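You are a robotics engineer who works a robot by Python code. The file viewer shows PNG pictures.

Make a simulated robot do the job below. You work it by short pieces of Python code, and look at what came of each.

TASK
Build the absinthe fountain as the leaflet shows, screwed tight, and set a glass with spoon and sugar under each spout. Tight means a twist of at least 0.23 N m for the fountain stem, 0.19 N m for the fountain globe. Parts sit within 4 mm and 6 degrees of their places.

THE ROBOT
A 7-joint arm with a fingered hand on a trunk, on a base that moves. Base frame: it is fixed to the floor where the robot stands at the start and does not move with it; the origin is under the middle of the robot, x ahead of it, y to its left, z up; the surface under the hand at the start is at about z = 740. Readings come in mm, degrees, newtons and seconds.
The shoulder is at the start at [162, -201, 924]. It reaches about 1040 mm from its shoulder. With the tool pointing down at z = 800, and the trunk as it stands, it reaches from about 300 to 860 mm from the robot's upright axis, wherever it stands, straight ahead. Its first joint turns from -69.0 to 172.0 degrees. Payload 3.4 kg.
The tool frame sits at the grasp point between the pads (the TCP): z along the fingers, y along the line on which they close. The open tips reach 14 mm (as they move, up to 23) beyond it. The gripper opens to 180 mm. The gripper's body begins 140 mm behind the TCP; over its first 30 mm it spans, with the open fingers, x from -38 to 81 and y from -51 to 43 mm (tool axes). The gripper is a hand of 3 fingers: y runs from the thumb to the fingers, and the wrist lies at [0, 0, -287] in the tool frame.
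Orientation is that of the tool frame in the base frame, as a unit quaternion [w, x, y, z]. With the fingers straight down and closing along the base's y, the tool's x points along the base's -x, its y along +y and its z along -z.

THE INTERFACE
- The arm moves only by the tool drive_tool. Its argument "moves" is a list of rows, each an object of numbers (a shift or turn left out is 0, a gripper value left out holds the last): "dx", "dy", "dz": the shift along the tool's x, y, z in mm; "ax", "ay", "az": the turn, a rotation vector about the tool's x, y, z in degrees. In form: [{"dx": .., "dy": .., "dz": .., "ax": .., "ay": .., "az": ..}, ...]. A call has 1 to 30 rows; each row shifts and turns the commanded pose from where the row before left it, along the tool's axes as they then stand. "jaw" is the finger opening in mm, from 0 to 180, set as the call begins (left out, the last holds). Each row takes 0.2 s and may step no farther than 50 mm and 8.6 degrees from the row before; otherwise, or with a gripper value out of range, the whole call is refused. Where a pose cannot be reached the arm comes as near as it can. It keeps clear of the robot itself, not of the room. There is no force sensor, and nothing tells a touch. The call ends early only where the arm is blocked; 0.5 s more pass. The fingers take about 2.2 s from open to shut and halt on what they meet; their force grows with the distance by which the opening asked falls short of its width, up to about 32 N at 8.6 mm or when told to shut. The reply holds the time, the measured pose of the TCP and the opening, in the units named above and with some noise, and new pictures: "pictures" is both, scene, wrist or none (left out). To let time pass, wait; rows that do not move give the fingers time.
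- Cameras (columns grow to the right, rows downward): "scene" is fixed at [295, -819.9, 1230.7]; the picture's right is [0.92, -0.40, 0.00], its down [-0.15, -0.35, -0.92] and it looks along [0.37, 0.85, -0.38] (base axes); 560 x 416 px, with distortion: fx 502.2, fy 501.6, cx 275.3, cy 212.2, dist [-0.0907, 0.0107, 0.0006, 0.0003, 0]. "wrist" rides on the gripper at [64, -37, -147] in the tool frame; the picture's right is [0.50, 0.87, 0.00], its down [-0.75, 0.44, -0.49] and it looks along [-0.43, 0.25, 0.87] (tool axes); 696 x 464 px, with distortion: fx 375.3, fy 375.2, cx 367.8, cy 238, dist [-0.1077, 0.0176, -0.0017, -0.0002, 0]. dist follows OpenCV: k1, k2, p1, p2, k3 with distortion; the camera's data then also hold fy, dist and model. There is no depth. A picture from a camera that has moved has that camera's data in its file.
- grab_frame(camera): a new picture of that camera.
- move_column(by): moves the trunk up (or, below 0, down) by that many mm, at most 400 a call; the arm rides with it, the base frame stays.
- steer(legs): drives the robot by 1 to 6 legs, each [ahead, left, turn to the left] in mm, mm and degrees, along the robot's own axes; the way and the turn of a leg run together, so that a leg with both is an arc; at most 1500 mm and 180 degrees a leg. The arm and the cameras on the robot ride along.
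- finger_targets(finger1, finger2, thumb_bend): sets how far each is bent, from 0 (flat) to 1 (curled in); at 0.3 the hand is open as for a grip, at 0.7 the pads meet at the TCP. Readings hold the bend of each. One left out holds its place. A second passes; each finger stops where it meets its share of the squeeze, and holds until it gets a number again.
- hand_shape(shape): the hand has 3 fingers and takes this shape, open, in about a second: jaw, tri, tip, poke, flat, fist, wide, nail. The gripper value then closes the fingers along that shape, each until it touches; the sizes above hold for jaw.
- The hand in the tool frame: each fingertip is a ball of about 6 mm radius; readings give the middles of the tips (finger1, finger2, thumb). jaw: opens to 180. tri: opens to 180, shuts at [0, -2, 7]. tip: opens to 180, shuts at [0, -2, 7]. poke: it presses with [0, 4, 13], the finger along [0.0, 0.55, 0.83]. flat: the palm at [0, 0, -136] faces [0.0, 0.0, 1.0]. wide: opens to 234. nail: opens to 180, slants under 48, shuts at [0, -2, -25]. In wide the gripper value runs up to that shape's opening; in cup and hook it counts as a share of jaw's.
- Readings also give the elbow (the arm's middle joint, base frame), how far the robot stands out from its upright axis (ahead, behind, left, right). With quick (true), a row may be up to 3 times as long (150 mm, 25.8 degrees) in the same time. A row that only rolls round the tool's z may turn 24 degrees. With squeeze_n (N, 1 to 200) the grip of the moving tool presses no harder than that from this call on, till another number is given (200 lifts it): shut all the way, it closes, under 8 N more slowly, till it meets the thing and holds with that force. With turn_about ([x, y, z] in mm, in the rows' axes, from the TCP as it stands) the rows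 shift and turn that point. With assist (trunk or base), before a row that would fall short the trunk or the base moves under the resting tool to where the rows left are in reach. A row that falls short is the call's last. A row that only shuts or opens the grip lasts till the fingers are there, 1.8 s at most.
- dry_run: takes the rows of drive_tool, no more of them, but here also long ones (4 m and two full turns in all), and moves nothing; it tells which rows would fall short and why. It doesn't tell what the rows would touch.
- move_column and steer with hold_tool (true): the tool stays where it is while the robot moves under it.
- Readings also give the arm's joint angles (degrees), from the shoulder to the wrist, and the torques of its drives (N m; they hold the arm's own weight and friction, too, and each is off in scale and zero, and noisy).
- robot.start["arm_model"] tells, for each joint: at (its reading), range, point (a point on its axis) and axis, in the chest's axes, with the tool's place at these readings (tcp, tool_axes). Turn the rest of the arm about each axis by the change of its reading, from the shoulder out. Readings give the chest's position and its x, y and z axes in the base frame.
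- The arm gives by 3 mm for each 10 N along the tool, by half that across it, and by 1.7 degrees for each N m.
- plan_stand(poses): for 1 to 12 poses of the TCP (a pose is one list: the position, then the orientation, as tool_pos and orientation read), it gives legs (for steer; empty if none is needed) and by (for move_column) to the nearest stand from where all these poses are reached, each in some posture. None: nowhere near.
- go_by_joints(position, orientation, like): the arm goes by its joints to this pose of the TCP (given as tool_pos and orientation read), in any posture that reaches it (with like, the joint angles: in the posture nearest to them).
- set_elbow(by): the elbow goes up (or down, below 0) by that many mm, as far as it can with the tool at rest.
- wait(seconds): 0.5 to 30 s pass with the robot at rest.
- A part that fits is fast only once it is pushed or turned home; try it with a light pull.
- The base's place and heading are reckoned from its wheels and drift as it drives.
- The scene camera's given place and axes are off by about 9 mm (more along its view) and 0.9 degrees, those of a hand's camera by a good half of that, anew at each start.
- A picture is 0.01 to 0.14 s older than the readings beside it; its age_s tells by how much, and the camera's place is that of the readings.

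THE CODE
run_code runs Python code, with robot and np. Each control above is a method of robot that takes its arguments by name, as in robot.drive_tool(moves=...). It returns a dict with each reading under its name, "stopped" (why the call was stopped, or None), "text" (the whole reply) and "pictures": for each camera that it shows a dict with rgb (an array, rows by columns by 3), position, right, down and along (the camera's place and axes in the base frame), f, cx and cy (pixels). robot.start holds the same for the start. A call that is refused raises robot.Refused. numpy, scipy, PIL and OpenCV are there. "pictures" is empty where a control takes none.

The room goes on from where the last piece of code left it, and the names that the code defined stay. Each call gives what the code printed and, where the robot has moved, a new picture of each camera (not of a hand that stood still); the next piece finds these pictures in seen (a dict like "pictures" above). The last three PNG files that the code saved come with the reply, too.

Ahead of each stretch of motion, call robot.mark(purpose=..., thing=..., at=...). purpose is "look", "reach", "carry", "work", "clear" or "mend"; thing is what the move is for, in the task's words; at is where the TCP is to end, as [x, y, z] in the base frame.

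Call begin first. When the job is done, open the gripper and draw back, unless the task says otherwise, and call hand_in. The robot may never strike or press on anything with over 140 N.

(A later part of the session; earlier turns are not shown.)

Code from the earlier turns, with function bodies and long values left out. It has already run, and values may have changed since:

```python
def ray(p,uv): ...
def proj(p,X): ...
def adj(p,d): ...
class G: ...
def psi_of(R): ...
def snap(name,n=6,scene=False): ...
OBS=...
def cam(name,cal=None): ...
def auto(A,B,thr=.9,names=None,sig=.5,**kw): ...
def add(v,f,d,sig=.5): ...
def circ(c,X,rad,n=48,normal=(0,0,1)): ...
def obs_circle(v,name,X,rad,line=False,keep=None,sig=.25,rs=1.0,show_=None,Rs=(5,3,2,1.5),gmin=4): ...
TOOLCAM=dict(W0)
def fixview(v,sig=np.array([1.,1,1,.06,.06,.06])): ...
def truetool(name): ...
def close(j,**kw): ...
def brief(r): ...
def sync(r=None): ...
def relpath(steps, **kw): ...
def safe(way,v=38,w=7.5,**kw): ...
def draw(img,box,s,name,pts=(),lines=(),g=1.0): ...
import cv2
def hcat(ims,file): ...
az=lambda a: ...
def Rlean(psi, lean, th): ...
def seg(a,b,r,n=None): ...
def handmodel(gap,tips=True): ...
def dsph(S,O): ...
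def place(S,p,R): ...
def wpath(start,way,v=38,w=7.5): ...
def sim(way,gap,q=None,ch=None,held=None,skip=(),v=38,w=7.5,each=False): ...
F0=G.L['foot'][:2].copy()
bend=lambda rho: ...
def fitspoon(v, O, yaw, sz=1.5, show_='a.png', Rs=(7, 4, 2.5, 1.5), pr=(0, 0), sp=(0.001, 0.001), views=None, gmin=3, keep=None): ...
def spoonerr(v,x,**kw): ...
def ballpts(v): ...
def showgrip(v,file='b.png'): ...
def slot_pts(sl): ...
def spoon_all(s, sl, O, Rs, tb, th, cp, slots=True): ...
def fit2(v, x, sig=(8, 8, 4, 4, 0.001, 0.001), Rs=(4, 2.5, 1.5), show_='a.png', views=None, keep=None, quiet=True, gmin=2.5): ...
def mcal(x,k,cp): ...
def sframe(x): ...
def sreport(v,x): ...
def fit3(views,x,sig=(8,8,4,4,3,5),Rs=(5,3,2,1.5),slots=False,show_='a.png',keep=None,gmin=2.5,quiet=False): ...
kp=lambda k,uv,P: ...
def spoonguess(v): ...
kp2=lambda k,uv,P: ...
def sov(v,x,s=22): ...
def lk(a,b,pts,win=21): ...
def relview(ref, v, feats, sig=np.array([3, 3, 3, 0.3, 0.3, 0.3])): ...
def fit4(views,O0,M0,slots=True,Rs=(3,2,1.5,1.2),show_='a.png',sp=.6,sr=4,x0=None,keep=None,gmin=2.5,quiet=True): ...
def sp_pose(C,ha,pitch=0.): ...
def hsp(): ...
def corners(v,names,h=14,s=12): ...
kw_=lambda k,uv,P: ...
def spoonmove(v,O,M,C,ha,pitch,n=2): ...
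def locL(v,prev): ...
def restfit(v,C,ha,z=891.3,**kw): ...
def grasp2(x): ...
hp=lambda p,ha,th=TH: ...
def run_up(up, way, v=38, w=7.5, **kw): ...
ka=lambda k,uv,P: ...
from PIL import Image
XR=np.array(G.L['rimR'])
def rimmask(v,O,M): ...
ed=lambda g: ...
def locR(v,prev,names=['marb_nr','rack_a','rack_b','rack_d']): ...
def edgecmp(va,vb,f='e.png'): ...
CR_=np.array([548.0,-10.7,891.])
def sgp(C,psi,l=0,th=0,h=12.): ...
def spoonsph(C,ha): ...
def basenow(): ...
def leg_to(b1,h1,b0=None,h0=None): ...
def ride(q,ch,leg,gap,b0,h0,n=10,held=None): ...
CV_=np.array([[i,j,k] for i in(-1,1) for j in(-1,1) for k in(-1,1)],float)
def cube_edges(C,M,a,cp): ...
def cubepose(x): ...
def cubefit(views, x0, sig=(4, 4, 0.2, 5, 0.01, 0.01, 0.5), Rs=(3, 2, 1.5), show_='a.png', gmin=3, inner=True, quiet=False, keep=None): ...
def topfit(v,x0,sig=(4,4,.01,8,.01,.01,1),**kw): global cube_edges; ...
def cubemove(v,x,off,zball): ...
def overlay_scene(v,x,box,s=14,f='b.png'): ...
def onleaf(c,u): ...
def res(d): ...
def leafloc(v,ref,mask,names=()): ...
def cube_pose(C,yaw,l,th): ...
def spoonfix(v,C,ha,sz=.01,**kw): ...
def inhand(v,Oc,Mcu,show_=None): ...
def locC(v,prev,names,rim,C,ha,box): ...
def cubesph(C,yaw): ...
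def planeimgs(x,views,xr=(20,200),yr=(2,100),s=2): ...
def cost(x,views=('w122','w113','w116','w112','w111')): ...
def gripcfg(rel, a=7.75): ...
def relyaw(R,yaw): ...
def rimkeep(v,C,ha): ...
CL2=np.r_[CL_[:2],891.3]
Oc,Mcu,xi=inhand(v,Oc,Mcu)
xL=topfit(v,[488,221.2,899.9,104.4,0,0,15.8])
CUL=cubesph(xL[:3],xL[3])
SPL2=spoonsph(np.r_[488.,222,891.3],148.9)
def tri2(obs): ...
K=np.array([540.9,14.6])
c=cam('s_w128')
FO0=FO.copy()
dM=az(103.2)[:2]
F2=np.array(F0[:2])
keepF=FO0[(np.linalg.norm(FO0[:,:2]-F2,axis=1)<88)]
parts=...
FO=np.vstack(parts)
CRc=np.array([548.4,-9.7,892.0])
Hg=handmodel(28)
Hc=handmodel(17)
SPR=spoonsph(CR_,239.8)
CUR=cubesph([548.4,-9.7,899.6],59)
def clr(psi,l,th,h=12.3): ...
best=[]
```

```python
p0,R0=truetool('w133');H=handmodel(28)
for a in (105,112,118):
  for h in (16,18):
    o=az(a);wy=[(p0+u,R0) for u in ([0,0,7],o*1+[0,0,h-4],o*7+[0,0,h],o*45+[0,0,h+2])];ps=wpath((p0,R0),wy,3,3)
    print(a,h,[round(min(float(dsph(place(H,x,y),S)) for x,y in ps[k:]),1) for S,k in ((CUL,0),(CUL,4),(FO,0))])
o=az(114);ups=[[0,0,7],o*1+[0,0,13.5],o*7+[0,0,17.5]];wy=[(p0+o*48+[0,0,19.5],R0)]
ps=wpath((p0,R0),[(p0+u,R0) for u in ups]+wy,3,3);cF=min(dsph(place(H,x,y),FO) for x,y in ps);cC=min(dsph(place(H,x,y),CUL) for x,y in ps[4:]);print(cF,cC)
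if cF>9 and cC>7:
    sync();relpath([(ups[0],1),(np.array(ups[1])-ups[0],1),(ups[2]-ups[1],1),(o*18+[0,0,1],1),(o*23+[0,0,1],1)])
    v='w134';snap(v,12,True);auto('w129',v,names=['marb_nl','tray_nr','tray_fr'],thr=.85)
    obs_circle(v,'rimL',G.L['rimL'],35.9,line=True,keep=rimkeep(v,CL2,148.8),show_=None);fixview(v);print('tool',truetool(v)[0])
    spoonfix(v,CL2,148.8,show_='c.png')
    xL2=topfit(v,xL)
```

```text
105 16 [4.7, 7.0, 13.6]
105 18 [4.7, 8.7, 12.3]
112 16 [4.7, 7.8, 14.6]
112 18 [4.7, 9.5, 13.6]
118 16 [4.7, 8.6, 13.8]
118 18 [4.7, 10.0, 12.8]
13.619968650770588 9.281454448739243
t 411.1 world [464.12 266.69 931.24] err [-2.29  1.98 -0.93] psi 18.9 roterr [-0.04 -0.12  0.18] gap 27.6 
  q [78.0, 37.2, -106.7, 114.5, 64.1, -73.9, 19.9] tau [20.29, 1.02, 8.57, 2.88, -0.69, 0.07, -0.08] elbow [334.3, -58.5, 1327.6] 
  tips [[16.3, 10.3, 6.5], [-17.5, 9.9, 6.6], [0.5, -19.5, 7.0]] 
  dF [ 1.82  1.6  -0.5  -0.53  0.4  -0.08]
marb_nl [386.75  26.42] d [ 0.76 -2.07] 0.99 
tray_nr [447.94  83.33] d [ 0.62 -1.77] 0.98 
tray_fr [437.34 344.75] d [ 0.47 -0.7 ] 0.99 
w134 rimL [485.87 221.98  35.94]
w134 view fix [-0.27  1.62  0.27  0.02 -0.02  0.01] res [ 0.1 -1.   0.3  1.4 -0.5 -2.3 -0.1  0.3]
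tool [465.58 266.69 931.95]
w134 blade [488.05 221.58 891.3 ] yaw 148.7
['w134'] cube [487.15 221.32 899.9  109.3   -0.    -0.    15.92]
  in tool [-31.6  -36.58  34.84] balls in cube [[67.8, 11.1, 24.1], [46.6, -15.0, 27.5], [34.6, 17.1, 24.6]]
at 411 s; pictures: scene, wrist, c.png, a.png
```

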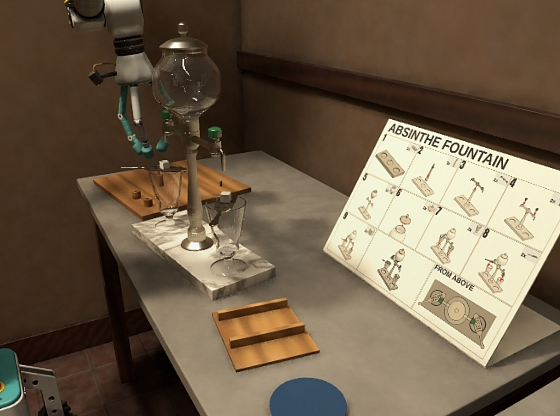

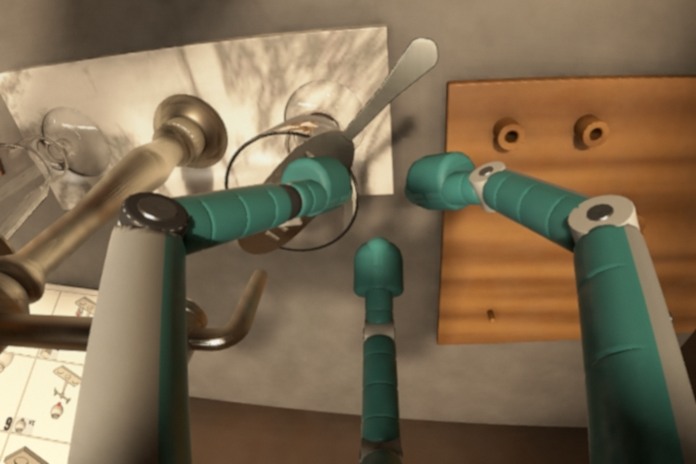

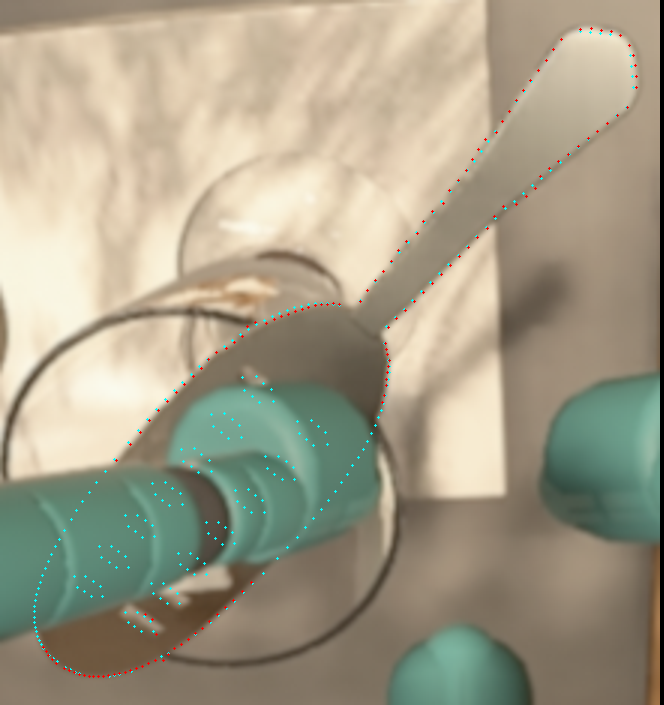

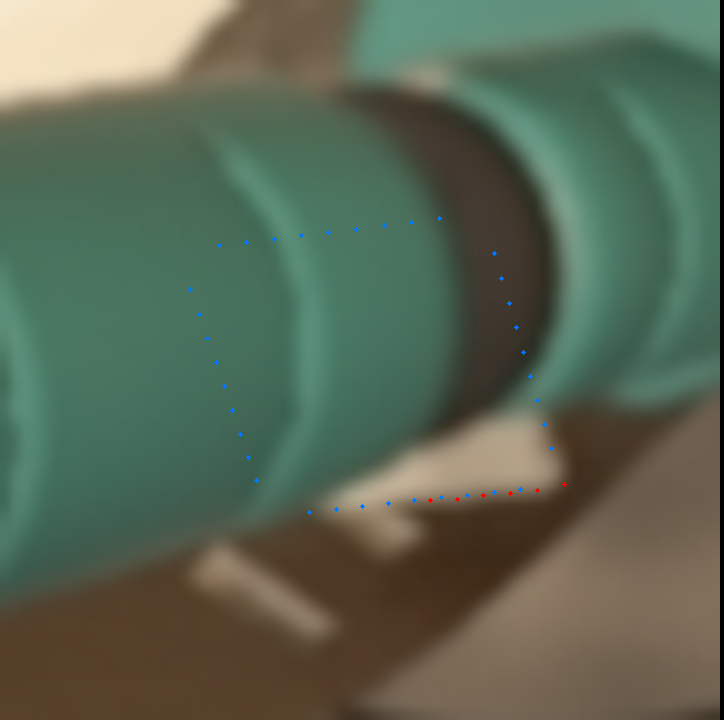

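```python
Rga=Rlean(-42,335,5);offa=np.r_[gripcfg(relyaw(Rga,59))[0][:2],7.];print(gripcfg(relyaw(Rga,59)))
pga=np.array([548.4,-9.7,892.0+12.3])-Rga@offa;print(pga)
Hg=handmodel(28)
for a in (255,265,275,285,295):
    print(a,[round(float(dsph(place(Hg,pga+az(a)*s+[0,0,18],Rga),FO)),1) for s in range(0,80,7)],round(min(float(dsph(place(Hg,pga+az(a)*s+[0,0,18],Rga),CUR)) for s in range(0,60,3)),1))
p0,R0=truetool('w134')
wayM=[([440,305,938],Rlean(17,170,5)),([385,290,945],Rlean(12,170,4)),([356,170,950],Rlean(0,180,3)),([380,10,950],Rlean(-18,220,2)),([460,-115,945],Rlean(-34,310,3.5)),(pga+az(268)*105+[0,0,22],Rga),(pga+az(272)*58+[0,0,19],Rga)]
q7=sim(wayM,28,each=True)
ps=wpath((p0,R0),wayM,38,7.5);t=adj(TOOLCAM,G.cal['w'])
for p,R in ps[:12]:
    c=dict(t);c['position']=p+R@t['position']
    for k in('right','down','along'): c[k]=R@t[k]
    for k in('f','fy','cx','cy','dist'): c[k]=cam('w134')[k]
    print(p.round(),proj(c,xL[:3]+[0,0,8]).round(),round(float(dsph(place(Hg,p,R),SPL2))))
ps=wpath((p0,R0),wayM,10,3);print(min(dsph(place(Hg,a,b),np.vstack([SPL2,SPR,CUR,CUL])) for a,b in ps))
```

```text
(array([-1.37, -0.5 , 15.31]), array([  1.,  13., -17.]))
[547.6  -10.5  911.36]
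255 [13.8, 9.0, 4.9, 1.7, 0.5, -0.6, -5.8, -6.8, -3.9, 0.4, 5.7, 11.8] 5.8
265 [13.8, 9.9, 7.0, 5.3, 4.7, 3.6, 0.9, 1.3, 4.5, 8.5, 13.1, 18.4] 5.8
275 [13.8, 10.9, 9.2, 8.9, 7.4, 7.7, 8.2, 9.4, 12.5, 16.9, 21.8, 26.9] 5.8
285 [13.8, 12.0, 11.5, 11.4, 10.7, 11.8, 14.3, 17.4, 20.7, 25.0, 30.0, 35.4] 6.3
295 [13.8, 13.1, 13.8, 14.2, 14.4, 16.2, 19.2, 23.2, 28.0, 33.2, 38.1, 43.5] 7.4
[455. 291. 935.] [ 79.  43. 999. 425.  35. 917.  30.   0.] [  78.   34. -106.  114.   65.  -75.   21.] 4
[429. 304. 940.] [ 94.  69. 999. 453.  55. 922.  27.   0.] [  78.   33. -106.  117.   65.  -76.   23.] 3
[389. 293. 944.] [110.  89. 999. 478.  76. 927.  20.   0.] [  78.   36. -108.  124.   64.  -77.   24.] 3
[374. 271. 947.] [116.  85. 999. 479.  76. 929.  16.   0.] [  79.   39. -109.  128.   63.  -77.   21.] 3
[363. 232. 949.] [120.  78. 999. 470.  75. 931.  12.   0.] [  79.   46. -111.  132.   61.  -76.   15.] 5
[357. 189. 950.] [116.  71. 999. 458.  80. 933.   9.   0.] [  80.   53. -112.  135.   60.  -74.    8.] 7
[356. 150. 950.] [104.  71. 999. 445.  89. 933.   8.   0.] [  81.   59. -114.  136.   60.  -72.   -1.] 8
[360. 112. 950.] [ 94.  57. 999. 433. 105. 933.   8.   0.] [  82.   65. -115.  136.   61.  -70.  -12.] 10
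[366.  74. 950.] [ 92.  47. 999. 421. 125. 933.   9.   0.] [  84.   70. -116.  135.   63.  -69.  -22.] 11
[373.  37. 950.] [ 94.  46. 999. 410. 131. 933.  11.   0.] [  85.   75. -116.  133.   65.  -67.  -34.] 12
[382.   1. 950.] [103.  52. 999. 402. 115. 933.  14.   0.] [  86.   78. -116.  130.   68.  -66.  -45.] 13
[397. -39. 949.] [117.  68. 999. 391. 100. 933.  19.   0.] [  88.   80. -116.  125.   73.  -66.  -58.] 14
[417. -79. 948.] [136.  78. 999. 378.  91. 931.  26.   0.] [  89.   81. -115.  118.   79.  -65.  -71.] 15
[ 441. -108.  946.] [151.  77. 999. 359.  84. 929.  32.   0.] [  89.   79. -115.  110.   84.  -66.  -82.] 17
[ 470. -115.  944.] [150.  64. 999. 334.  71. 926.  33.   0.] [  89.   74. -114.  103.   88.  -66.  -89.] 18
[ 516. -115.  938.] [145.  45. 999. 290.  52. 920.  33.   0.] [  88.   67. -114.   91.   93.  -66.  -98.] 20
[ 544. -115.  933.] [146.  46. 999. 262.  46. 915.  34.   0.] [  87.   61. -113.   83.   96.  -67. -105.] 22
[549. -89. 931.] [122.  25. 999. 255.  29. 913.  34.   0.] [  87.   59. -113.   84.   95.  -67. -102.] 21
[550. -68. 930.] [104.  11. 999. 252.  25. 912.  34.   0.] [  87.   58. -113.   85.   95.  -67.  -99.] 21
19 rows; arm-F,hand-F,held-F,leaf,glass,zmin,qmargin [ 79.  11. 999. 252.  25. 912.   8.] ikerr 0.0 end q [  87.   58. -113.   85.   95.  -67.  -99.] sw 21 end [104.  11. 999. 252.  25. 912.  34.]
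[456. 291. 935.] [[236. 216.]] 28
[429. 304. 940.] [[213. 242.]] 31
[389. 293. 944.] [[224. 287.]] 38
[374. 271. 947.] [[246. 305.]] 40
[363. 232. 949.] [[287. 327.]] 47
[357. 189. 950.] [[331. 350.]] 74
[356. 150. 950.] [[364. 368.]] 96
[360. 112. 950.] [[392. 385.]] 117
[366.  74. 950.] [[417. 401.]] 141
[373.  37. 950.] [[436. 418.]] 166
[382.   2. 950.] [[449. 433.]] 190
[397. -39. 949.] [[465. 450.]] 218
18.586500638300606
at 411 s; pictures: none, as the robot has not moved
```

```python
robot.mark(purpose='mend',thing='sugar cube on the right spoon (turned 45 degrees from the leaflet)',at=pga.round().tolist())
wayM1=[([435,298,938],Rlean(17,170,5)),([385,282,944],Rlean(12,170,4)),([368,255,947],Rlean(8,175,3.5))]
sim(wayM1,28)
r=safe(wayM1,38,7)
v='w135';snap(v,12,True);auto('w134',v,names=['marb_nl','tray_nr','tray_fr'],thr=.85)
obs_circle(v,'rimL',G.L['rimL'],35.9,line=True,keep=rimkeep(v,CL2,148.8),show_=None);fixview(v);print('tool',truetool(v)[0])
spoonfix(v,CL2,148.8,show_='c.png')
xL2=topfit(v,xL);cubefit([v],xL,show_='b.png')
```

```text
4 rows; arm-F,hand-F,held-F,leaf,glass,zmin,qmargin [ 82.  49. 999. 431.  38. 918.  14.] ikerr 0.0 end q [  79.   42. -109.  130.   62.  -77.   19.] sw 4 end [118.  81. 999. 476.  75. 930.  14.]
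t 412.6 world [367.46 253.71 945.56] err [-0.55 -1.29 -1.44] psi 8.0 roterr [0.22 0.16 0.02] gap 27.6 
  q [78.3, 42.2, -109.5, 130.2, 61.6, -76.8, 19.0] tau [17.8, 1.08, 7.45, 3.29, -0.82, 0.02, -0.03] elbow [317.2, -87.4, 1331.9] 
  tips [[16.3, 10.3, 6.5], [-17.5, 9.9, 6.6], [0.5, -19.5, 7.0]] 
marb_nl [368.09 155.11] d [-0.49 -0.29] 0.98 
tray_nr [408.96 205.99] d [-1.78  3.76] 0.56 skip
w135 rimL [486.61 221.44  35.95]
w135 view fix [ 0.38  0.66 -1.14 -0.    0.01 -0.01] res [ 0.3 -1.  -0.   0.4]
tool [367.24 254.1  946.86]
w135 blade [487.89 221.95 891.3 ] yaw 148.2
['w135'] cube [487.29 221.32 899.9  107.74  -0.     0.    16.  ]
  in tool [-120.5   -15.68   54.08] balls in cube [[84.0, 114.2, 39.5], [69.0, 84.0, 41.4], [50.3, 112.9, 40.0]]
['w135'] cube [487.49 221.35 899.9  106.58  -0.    -0.    15.75]
  in tool [-120.7   -15.62   54.09] balls in cube [[81.7, 116.1, 39.5], [67.3, 85.6, 41.4], [48.0, 114.1, 40.0]]
at 413 s; pictures: scene, wrist, c.png, a.png, b.png
```

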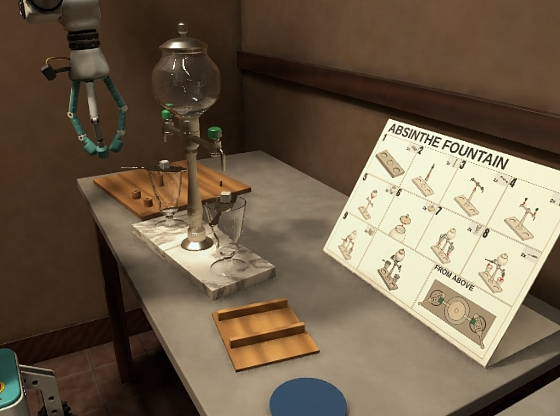

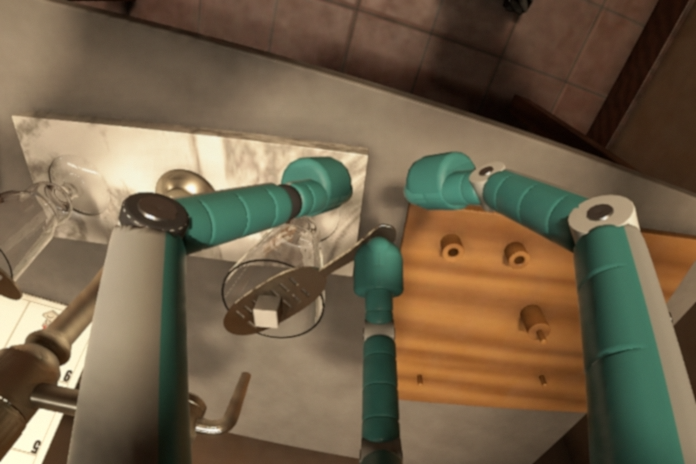

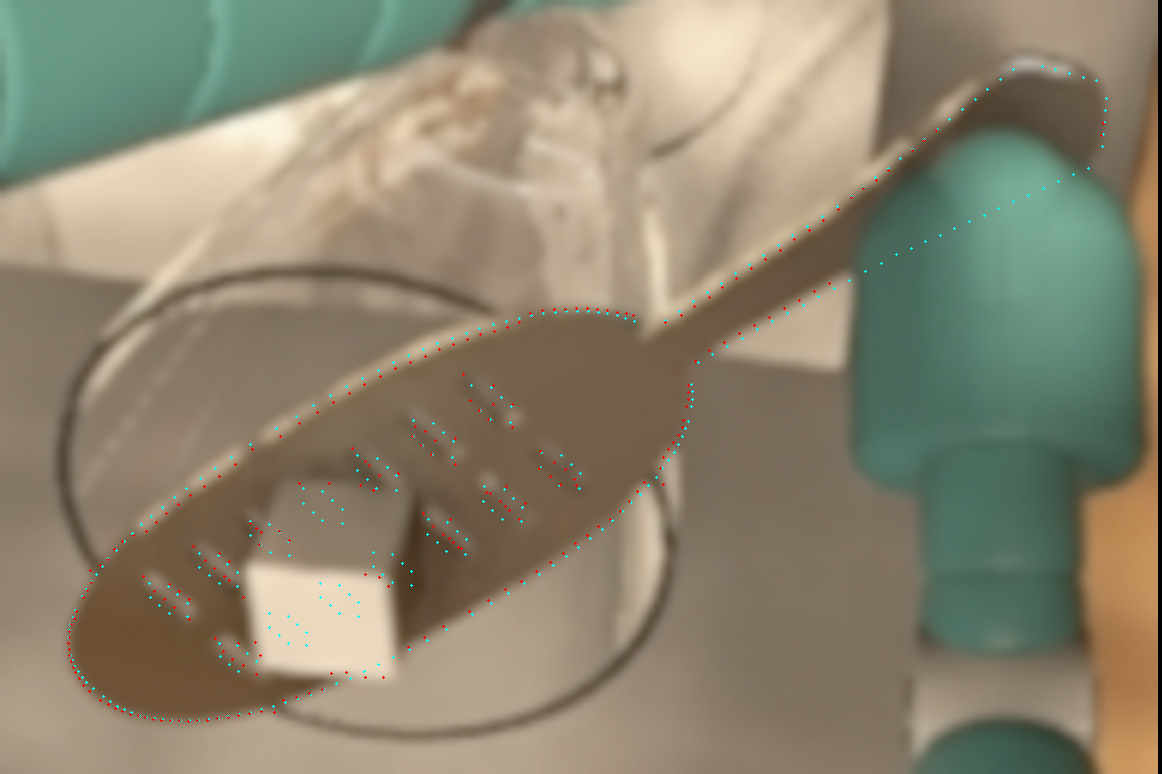

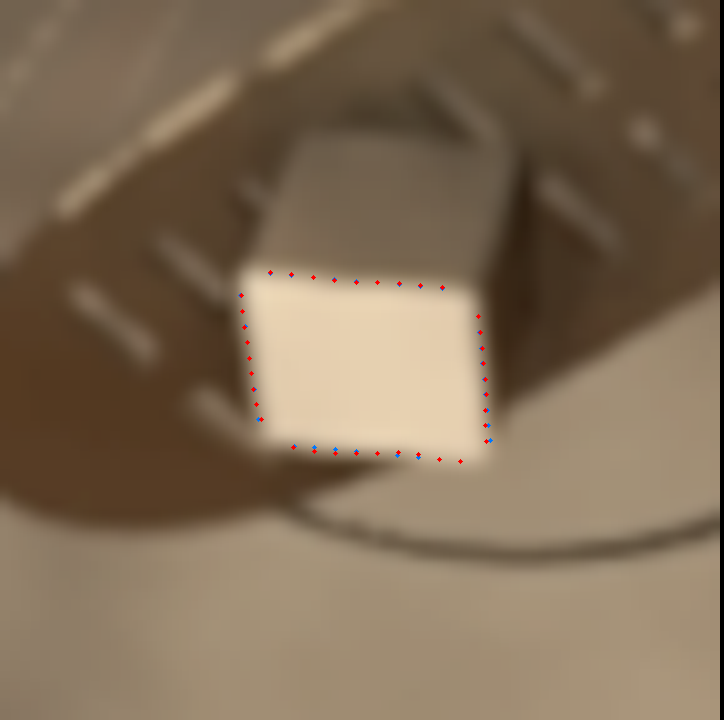

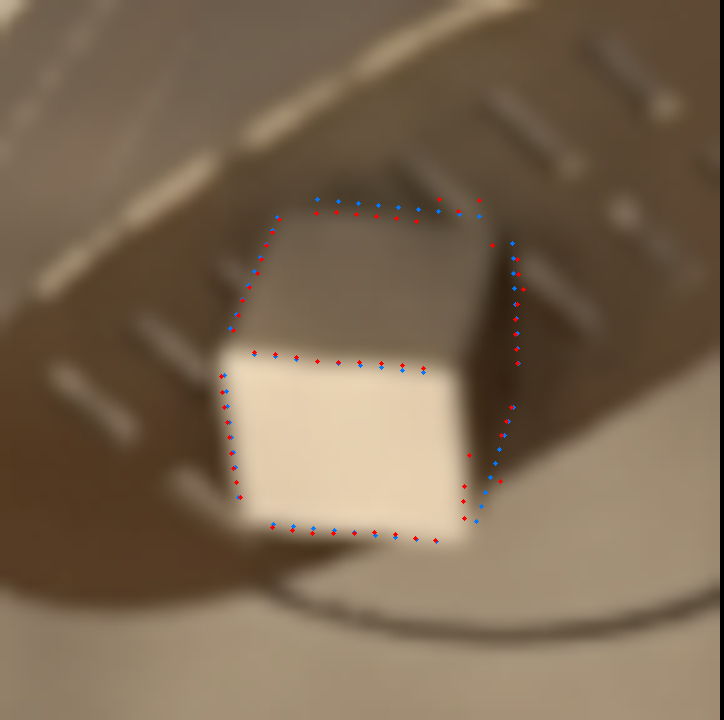

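```python
ent=pga+az(300)*58+[0,0,19]
wayM2=[([356,160,950],Rlean(-2,180,3)),([380,10,950],Rlean(-18,220,2)),([455,-120,946],Rlean(-33,310,3.5)),([555,-128,936],Rlean(-41,335,5)),(pga+az(295)*85+[0,0,21],Rga),(ent,Rga)]
q7=sim(wayM2,28)
p0,R0=truetool('w135');ps=wpath((p0,R0),wayM2,10,3);print([round(float(dsph(place(Hg,a,b),FO))) for a,b in ps][-22:],min(dsph(place(Hg,a,b),np.vstack([SPL2,SPR,CUR,CUL])) for a,b in ps))
r=safe(wayM2,38,7.5)
v='w136';snap(v,12,True)
fs=corners(v,['marb_nr','marb_fr','marb_nl'])
Image.fromarray(draw(cam(v)['rgb'],(0,0,696,464),2,None,pts=[proj(cam(v),G.L[k])[0] for k in ['rack_d','rack_c','marb_nr','marb_fr','marb_nl','marb_fl']],lines=[circ(cam(v),XR,35.9)],g=.8)).save('c.png')
```

```text
16 rows; arm-F,hand-F,held-F,leaf,glass,zmin,qmargin [ 92.  32. 999. 225.  26. 912.   8.] ikerr 0.0 end q [  86.   53. -112.   78.   97.  -67. -102.] sw 22 end [106.  32. 999. 228.  26. 912.  35.]
[81, 80, 79, 76, 71, 67, 62, 59, 57, 56, 57, 59, 61, 63, 62, 60, 56, 52, 47, 41, 35, 32] 28.684534728551355
t 416.4 world [580.34 -62.53 928.14] err [ 3.73 -1.81 -2.22] psi -42.0 roterr [ 0.06 -0.05  0.01] gap 27.6 
  q [83.9, 53.9, -110.1, 78.4, 95.7, -67.4, -101.3] tau [22.04, 1.66, 8.66, -0.29, -0.52, 0.01, -0.12] elbow [276.4, -147.8, 1374.0] 
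  tips [[16.3, 10.3, 6.5], [-17.5, 9.9, 6.6], [0.5, -19.5, 7.0]]
at 416 s; pictures: scene, wrist, b.png, c.png
```

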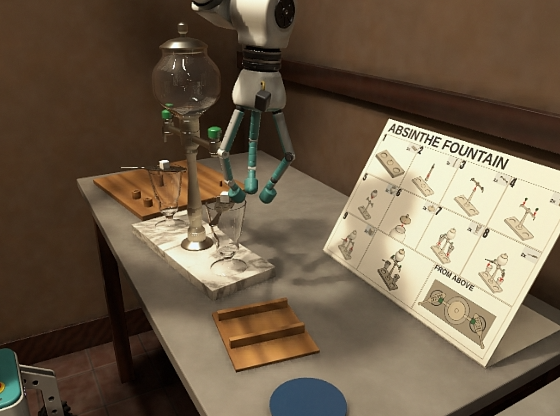

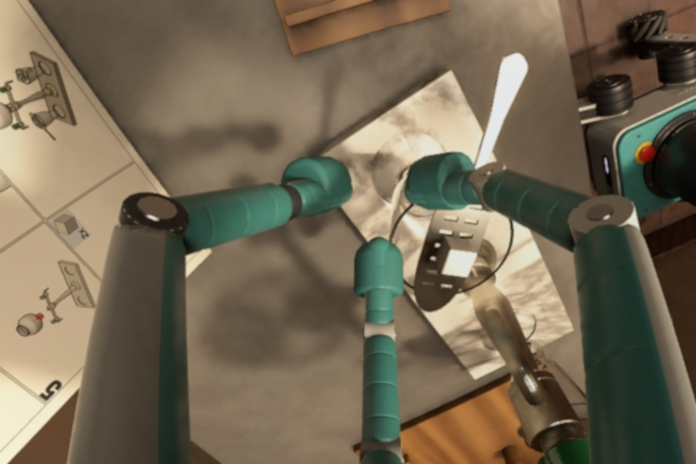

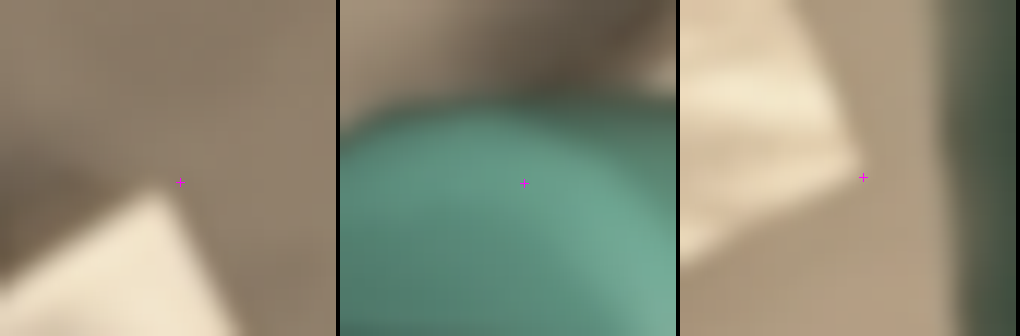

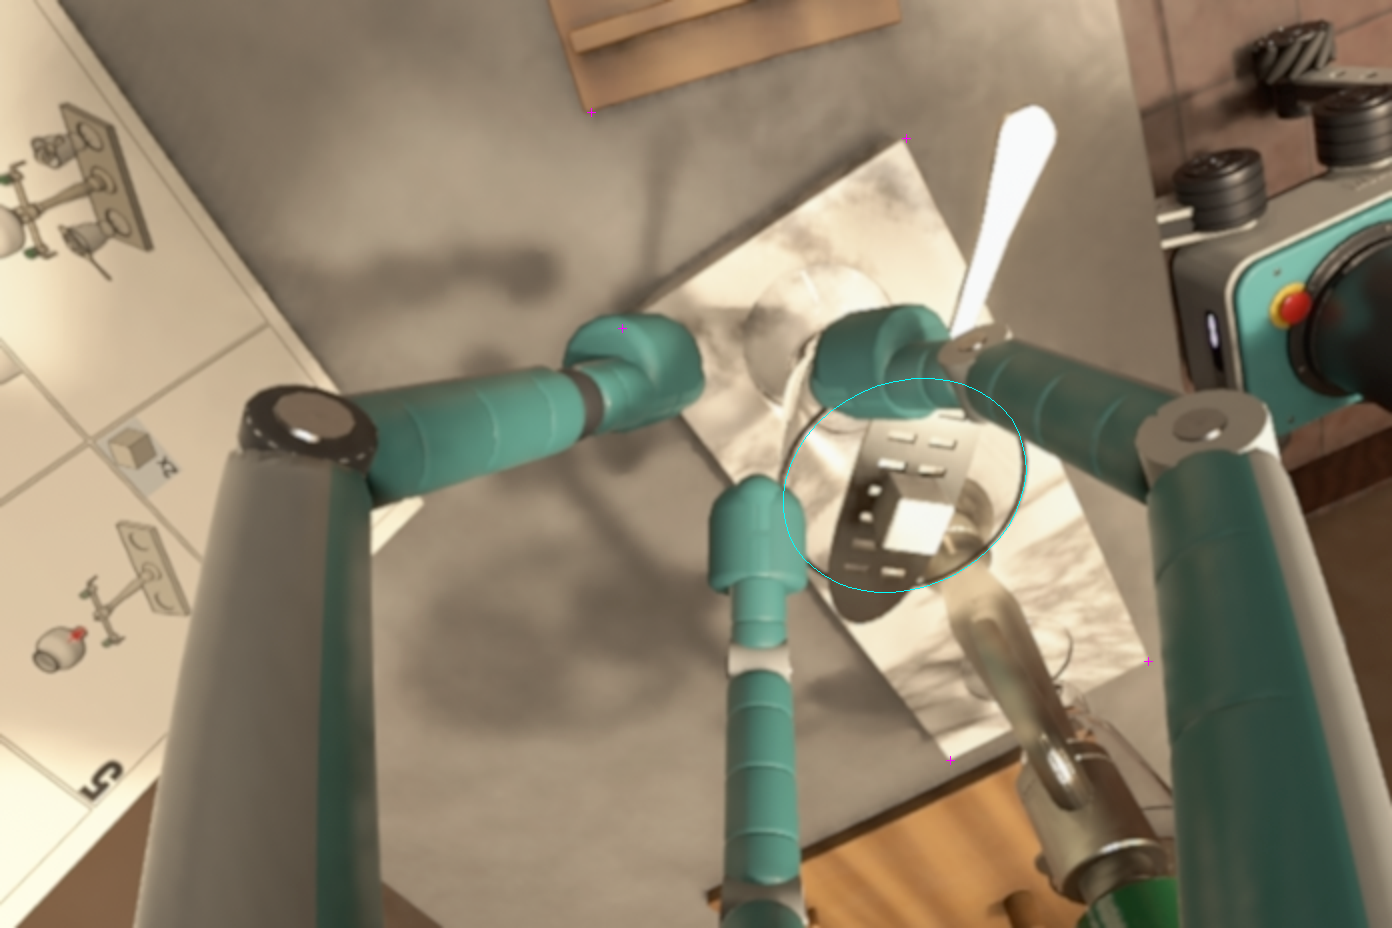

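```python
add(v,fs['marb_nr'],{'marb_nr':(160,186)},.8);add(v,fs['marb_nl'],{'marb_nl':(866,166)},.7)
OBS.append((v,'rack_d',(293.2,55.2),1.));OBS.append((v,'marb_fl',(474.6,379.8),1.))
def cubemask(v,x,dil=5):
    c=cam(v);C,M=cubepose(x);m=np.zeros(c['rgb'].shape[:2],np.uint8);cv2.fillConvexPoly(m,cv2.convexHull(proj(c,C+CV_@M.T*8).astype(np.int32)),1);return cv2.dilate(m,np.ones((dil,dil),np.uint8))
def locM(v,prev,names,x,held=False,show=True):
    global Oc,Mcu
    if prev: snap(v,12,True);auto(prev,v,names=names,thr=.85)
    if not held: p,R=truetool(v);C,M=cubepose(x);Oc,Mcu=R.T@(C-p),R.T@M
    if len([o for o in OBS if o[0]==v])>=2: fixview(v)
    obs_circle(v,'rimR',G.L['rimR'],35.9,line=True,keep=rimkeep(v,CR_,239.8),show_=None);fixview(v);p,R=truetool(v)
    print('tool',p.round(2),'psi %.1f'%psi_of(R),'clear',round(float(dsph(place(handmodel(max(G.r['finger_gap'],15)),p,R),FO)),1),round(float(dsph(place(handmodel(max(G.r['finger_gap'],15)),p,R),SPR)),1))
    spoonfix(v,CR_,239.8,show_='c.png')
    if held: return inhand(v,Oc,Mcu,show_='a.png')[2]
    return topfit(v,x)
xR=locM('w136',None,None,[548.4,-9.7,899.6,59,0,0,15.8])
p,R=truetool('w136');pga=np.r_[xR[:2],892.0+12.3]-R@offa
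d=pga+[0,0,17]-p;print(d)
pl=[p+d*s for s in np.linspace(0,1,13)];print([round(float(dsph(place(Hg,a,R),FO)),1) for a in pl],[round(float(dsph(place(Hg,a,R),CUR)),1) for a in pl])
c=cam('w136');Image.fromarray(draw(c['rgb'],(440,270,640,464),5,None,lines=[circ(c,s[:3],s[3],normal=s[:3]-c['position']) for s in FO if s[1]<30 and s[2]>900 and s[3]>3],g=.8)).save('b.png')
```

```text
w136 view fix [ 0.8   0.13  0.15 -0.   -0.    0.03] res [ 0.7 -0.8 -1.1  1.   0.9  0.4 -0.4 -0.3]
w136 rimR [547.14 -11.33  36.02]
w136 view fix [ 0.75  1.06 -0.17  0.02 -0.01  0.03] res [ 0.7 -1.8 -1.1  0.1  1.1 -0.4 -0.3 -0.9 -0.   0.4]
tool [579.93 -61.57 928.86] psi -42.0 clear 35.5 28.8
w136 blade [548.07 -10.56 891.  ] yaw 239.8
['w136'] cube [548.34  -9.49 899.6   59.54  -0.    -0.    16.01]
  in tool [-12.39  57.36  33.51] balls in cube [[-41.4, -38.4, 24.2], [-9.3, -48.9, 22.9], [-35.3, -71.4, 20.8]]
[-32.39  51.28  -0.5 ]
[35.5, 31.8, 28.3, 25.1, 22.3, 20.0, 18.3, 17.2, 16.8, 16.1, 14.7, 14.2, 14.2] [31.1, 27.1, 23.2, 19.4, 15.8, 12.6, 10.1, 8.5, 7.9, 8.4, 9.8, 11.2, 10.8]
at 416 s; pictures: c.png, a.png, b.png
```

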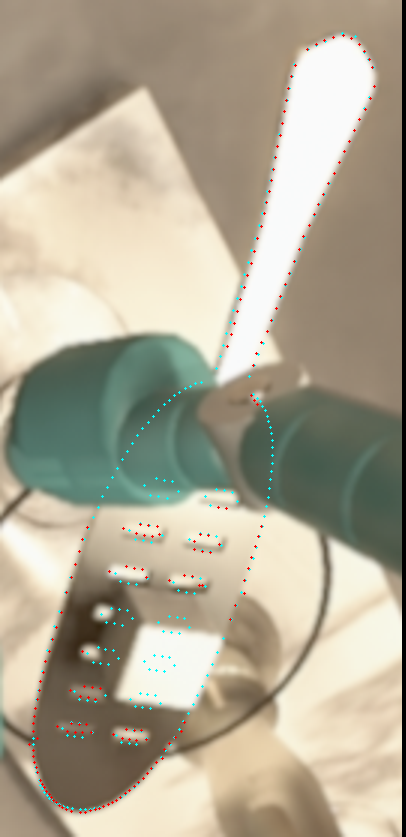

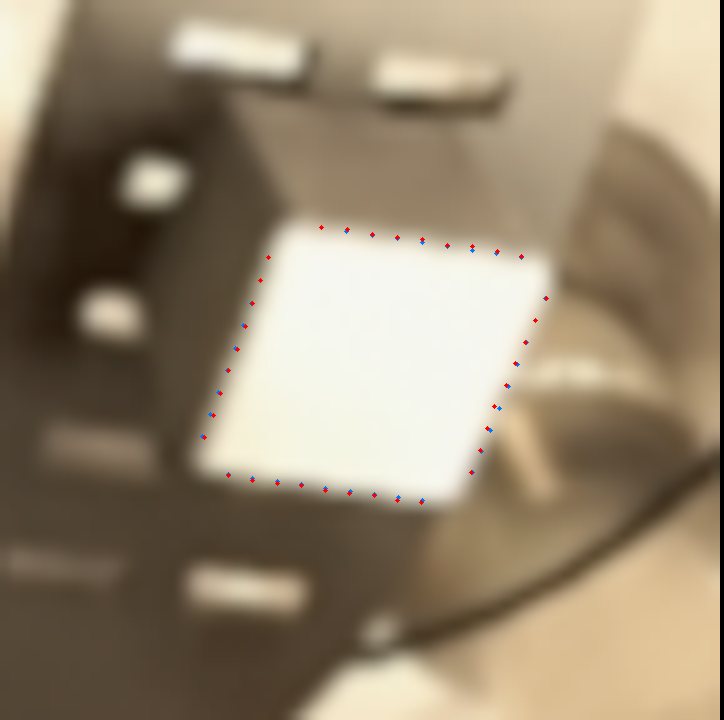

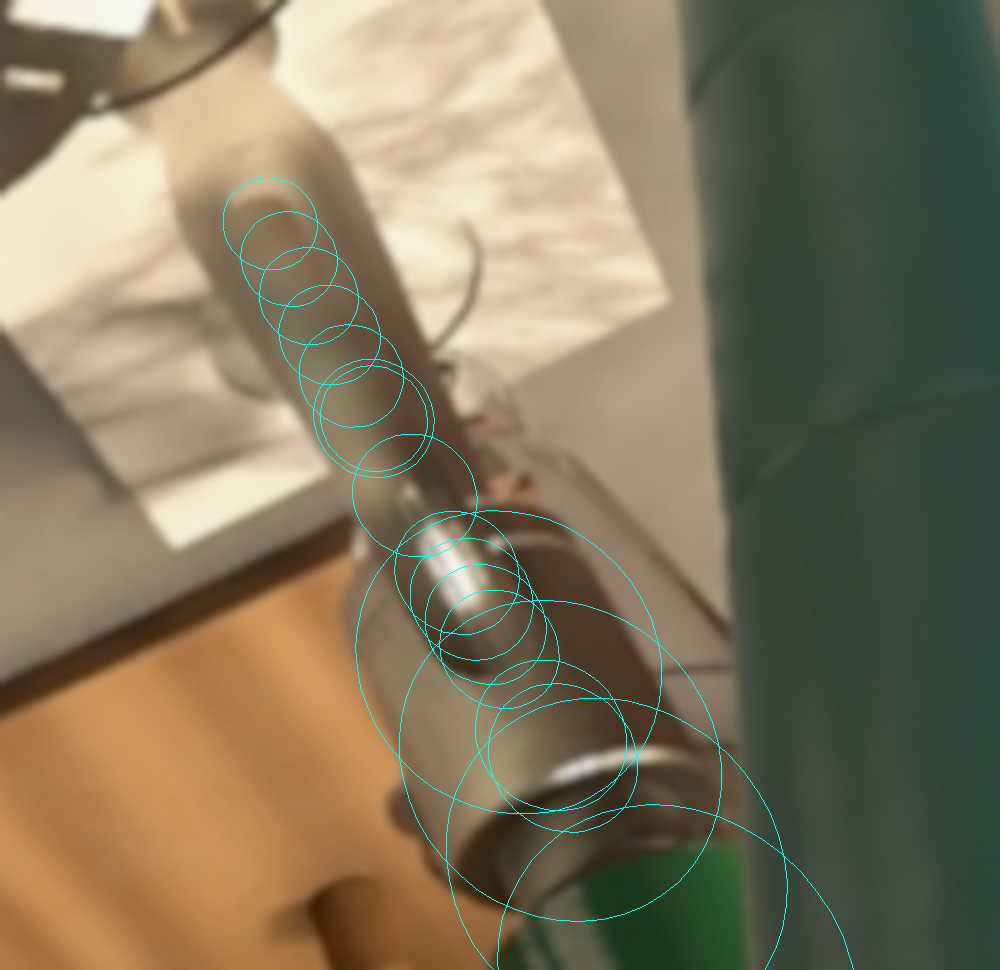

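```python
dl=d*[1,1,0]
relpath([(dl*.35+[0,0,.7],1),(dl*.35,1),(dl*.2,1),(dl*.1+[0,0,-3.5],1)])
xR=locM('w137','w136',['marb_nr','marb_nl','rack_d','marb_fl'],xR)
p,R=truetool('w137');pga=np.r_[xR[:2],892.0+12.3]-R@offa;print(pga-p)
```

```text
t 417.7 world [545.94 -10.39 927.09] err [ 1.73 -0.94 -0.47] psi -41.8 roterr [-0.02 -0.14  0.17] gap 27.6 
  q [85.1, 56.0, -110.6, 91.0, 91.2, -67.1, -90.0] tau [20.33, 0.47, 9.2, -0.16, -0.65, 0.0, -0.05] elbow [266.3, -160.1, 1372.5] 
  tips [[16.3, 10.3, 6.5], [-17.5, 9.9, 6.6], [0.5, -19.5, 7.0]] 
  dF [-2.06 -1.85  2.02  0.65 -0.5   0.  ]
marb_nl [547.72 308.36] d [ 0.6 -0.4] 0.93 
marb_fl [443.39 366.6 ] d [0.84 3.48] 0.85 skip
w137 rimR [546.45 -11.52  36.1 ]
w137 view fix [-0.41  1.17  1.42  0.   -0.03 -0.  ] res [-0.7 -0.5  0.1  0.2]
tool [546.88  -8.89 926.4 ] psi -41.8 clear 15.0 16.4
w137 blade [548.09 -10.72 891.  ] yaw 240.0
['w137'] cube [548.31  -9.79 899.6   60.62  -0.    -0.    15.67]
  in tool [-1.32 -3.76 26.56] balls in cube [[-12.1, 17.2, 21.7], [19.8, 6.0, 20.5], [-6.7, -15.9, 18.3]]
[  0.62  -1.71 -15.04]
at 418 s; pictures: scene, wrist, c.png, a.png
```

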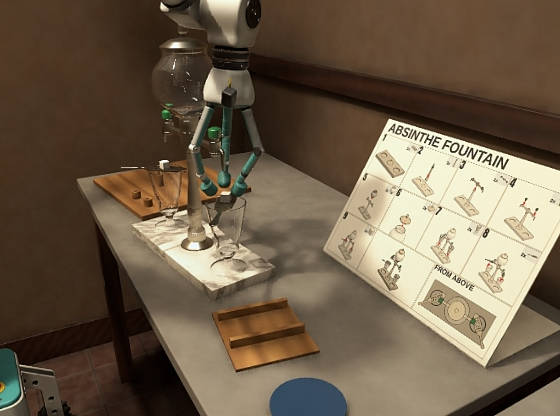

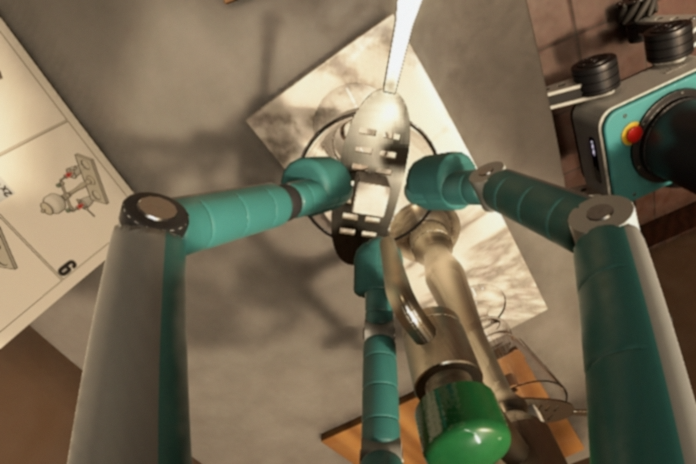

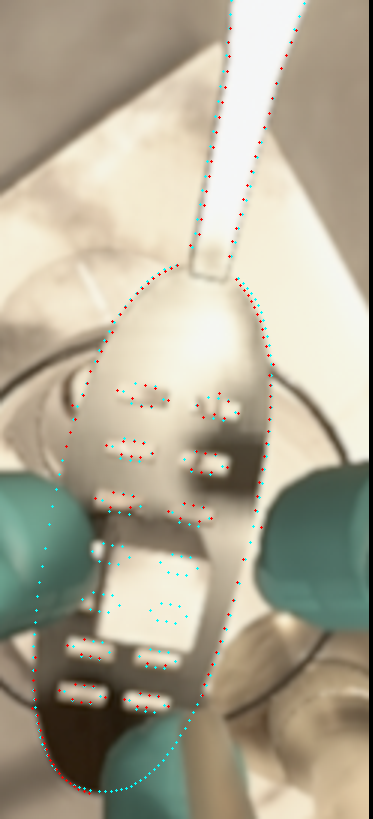

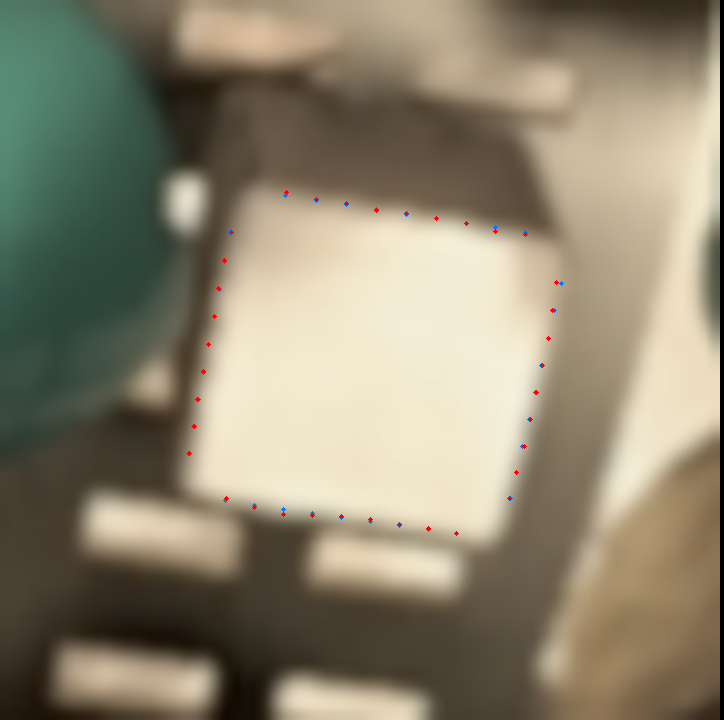

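```python
relpath([([0.6,-1.7,-5],1),([0,0,-9.3],2)])
xR=locM('w138','w137',['marb_nr','marb_nl','rack_d','marb_fl'],xR)
p,R=truetool('w138');pga=np.r_[xR[:2],892.0+12.3]-R@offa;print(pga-p)
overlay_scene('w138',xR,(195,170,262,228),14)
```

```text
t 418.7 world [546.77 -10.15 913.43] err [1.96 1.   0.17] psi -41.9 roterr [-0.13 -0.09  0.1 ] gap 27.6 
  q [83.6, 55.2, -110.6, 89.4, 91.0, -65.9, -90.7] tau [19.91, 0.64, 8.34, -0.27, -0.71, 0.05, -0.08] elbow [270.7, -155.2, 1368.4] 
  tips [[16.3, 10.3, 6.5], [-17.5, 9.9, 6.6], [0.5, -19.5, 7.0]] 
  dF [ 0.18  0.42  1.6  -0.04  0.17 -0.02]
marb_nl [553.9  316.44] d [1.78 0.01] 0.99 
w138 rimR [546.18 -10.1   36.23]
w138 view fix [-1.05  0.12  1.07  0.01 -0.04  0.  ] res [-1.  -0.3  0.1  0.1]
tool [547.99  -9.9  912.46] psi -41.9 clear 12.3 3.7
w138 blade [548.16 -10.65 891.  ] yaw 240.2
['w138'] cube [548.32  -9.74 899.6   59.74  -0.    -0.    15.78]
  in tool [-0.77 -1.15 12.79] balls in cube [[-12.7, 15.5, 7.8], [19.4, 4.8, 6.5], [-6.8, -17.5, 4.3]]
[-0.47 -0.66 -1.1 ]
at 419 s; pictures: scene, wrist, c.png, a.png, b.png
```

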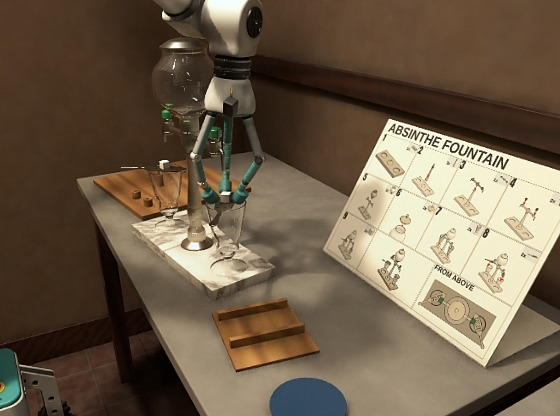

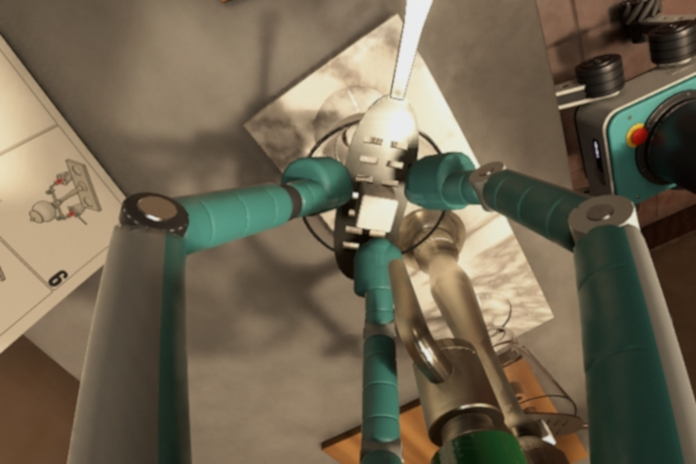

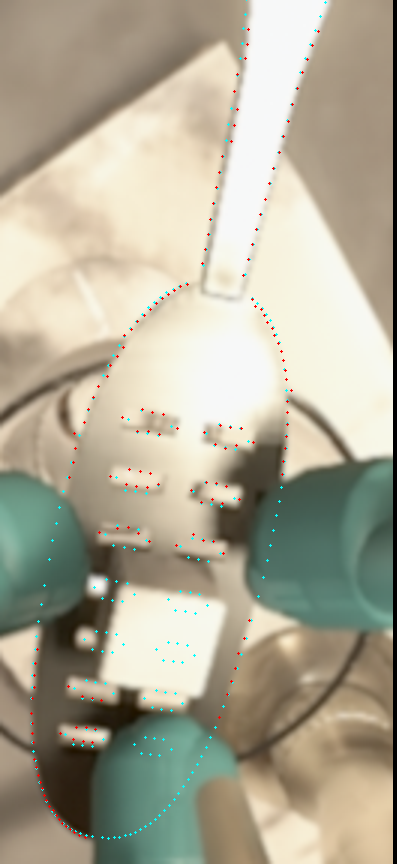

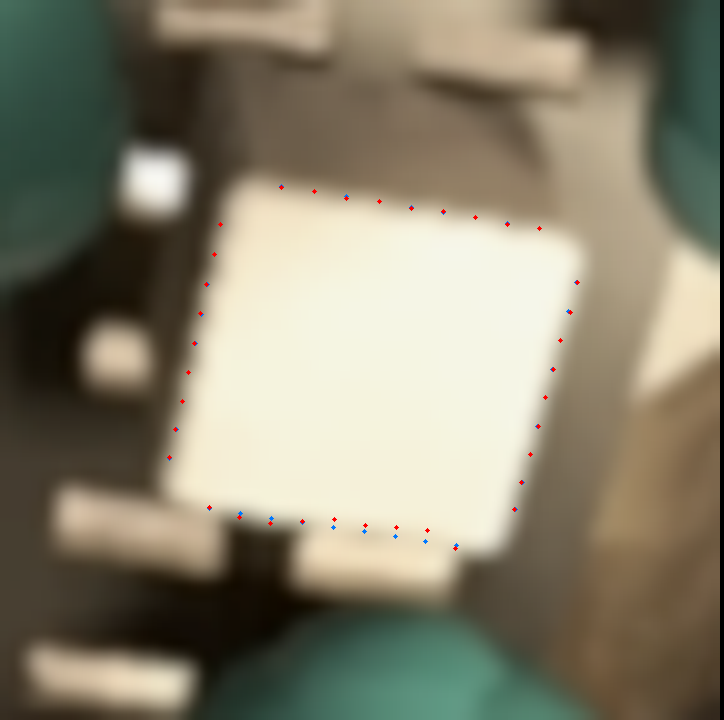

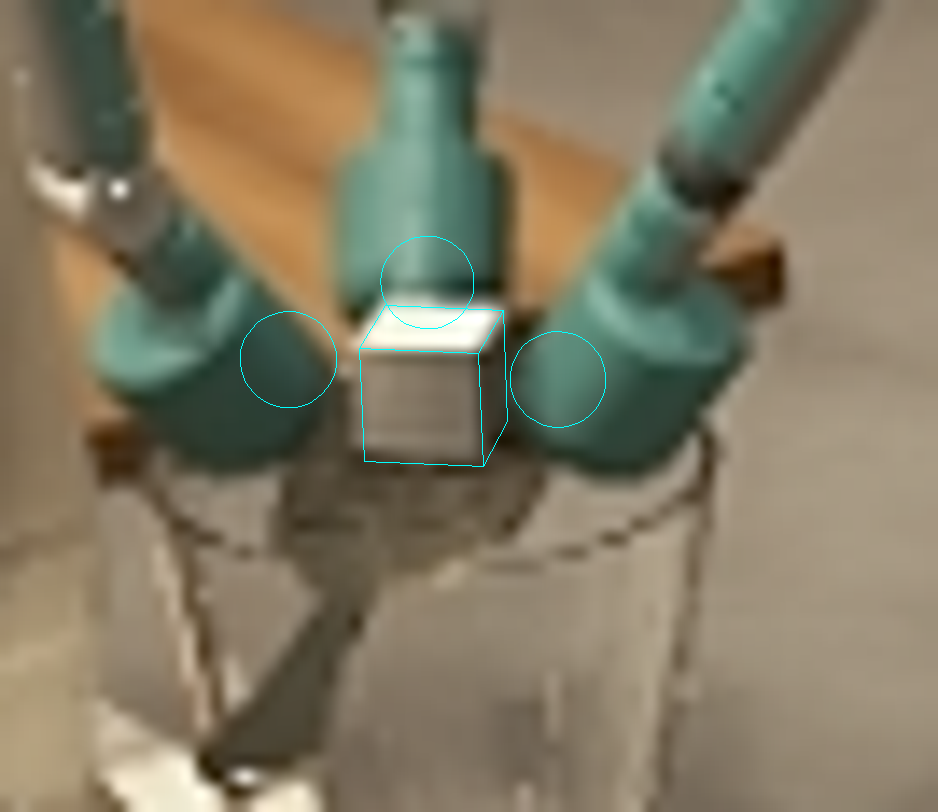

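```python
relpath([([-0.3,-1.0,-0.7],1)])
r=close(12,squeeze_n=5);brief(r)
xR2=locM('w139','w138',['marb_nr','marb_nl','rack_d','marb_fl'],xR)
overlay_scene('w139',xR2,(195,170,262,228),14)
```

```text
t 419.3 world [547.6  -11.63 912.66] err [3.09 0.52 0.1 ] psi -41.8 roterr [-0.01 -0.12  0.15] gap 27.6 
  q [83.5, 55.3, -110.6, 89.3, 90.9, -65.8, -90.8] tau [20.09, 1.51, 8.7, -0.26, -0.52, 0.06, -0.1] elbow [269.7, -156.8, 1365.2] 
  tips [[16.3, 10.3, 6.5], [-17.5, 9.9, 6.6], [0.5, -19.5, 7.0]] 
  dF [ 1.37  0.99 -1.43 -0.47  0.26  0.02]
t 420.2 q7 -90.8 tau7 -0.12 gap 17.5 rad [14.3 14.3 13.4] lat [-0.5  0.5 -0.3] tipz [6.5 7.  6.5] pos [550.4, -8.9, 911.9] 
marb_nl [554.56 317.87] d [0.45 0.07] 0.99 
w139 rimR [546.96 -10.3   36.15]
w139 view fix [-0.31  0.1   0.61  0.01 -0.02 -0.  ] res [-0.5 -0.3  0.1  0.1]
tool [548.04 -11.59 912.05] psi -41.8 clear 11.1 2.3
w139 blade [548.13 -10.68 891.  ] yaw 240.2
['w139'] cube [548.53  -9.58 899.6   58.65  -0.    -0.    15.93]
  in tool [-2.11  0.17 12.44] balls in cube [[-12.1, 10.0, 6.9], [12.0, 2.7, 5.6], [-5.6, -12.9, 4.9]]
at 420 s; pictures: scene, wrist, c.png, a.png, b.png
```

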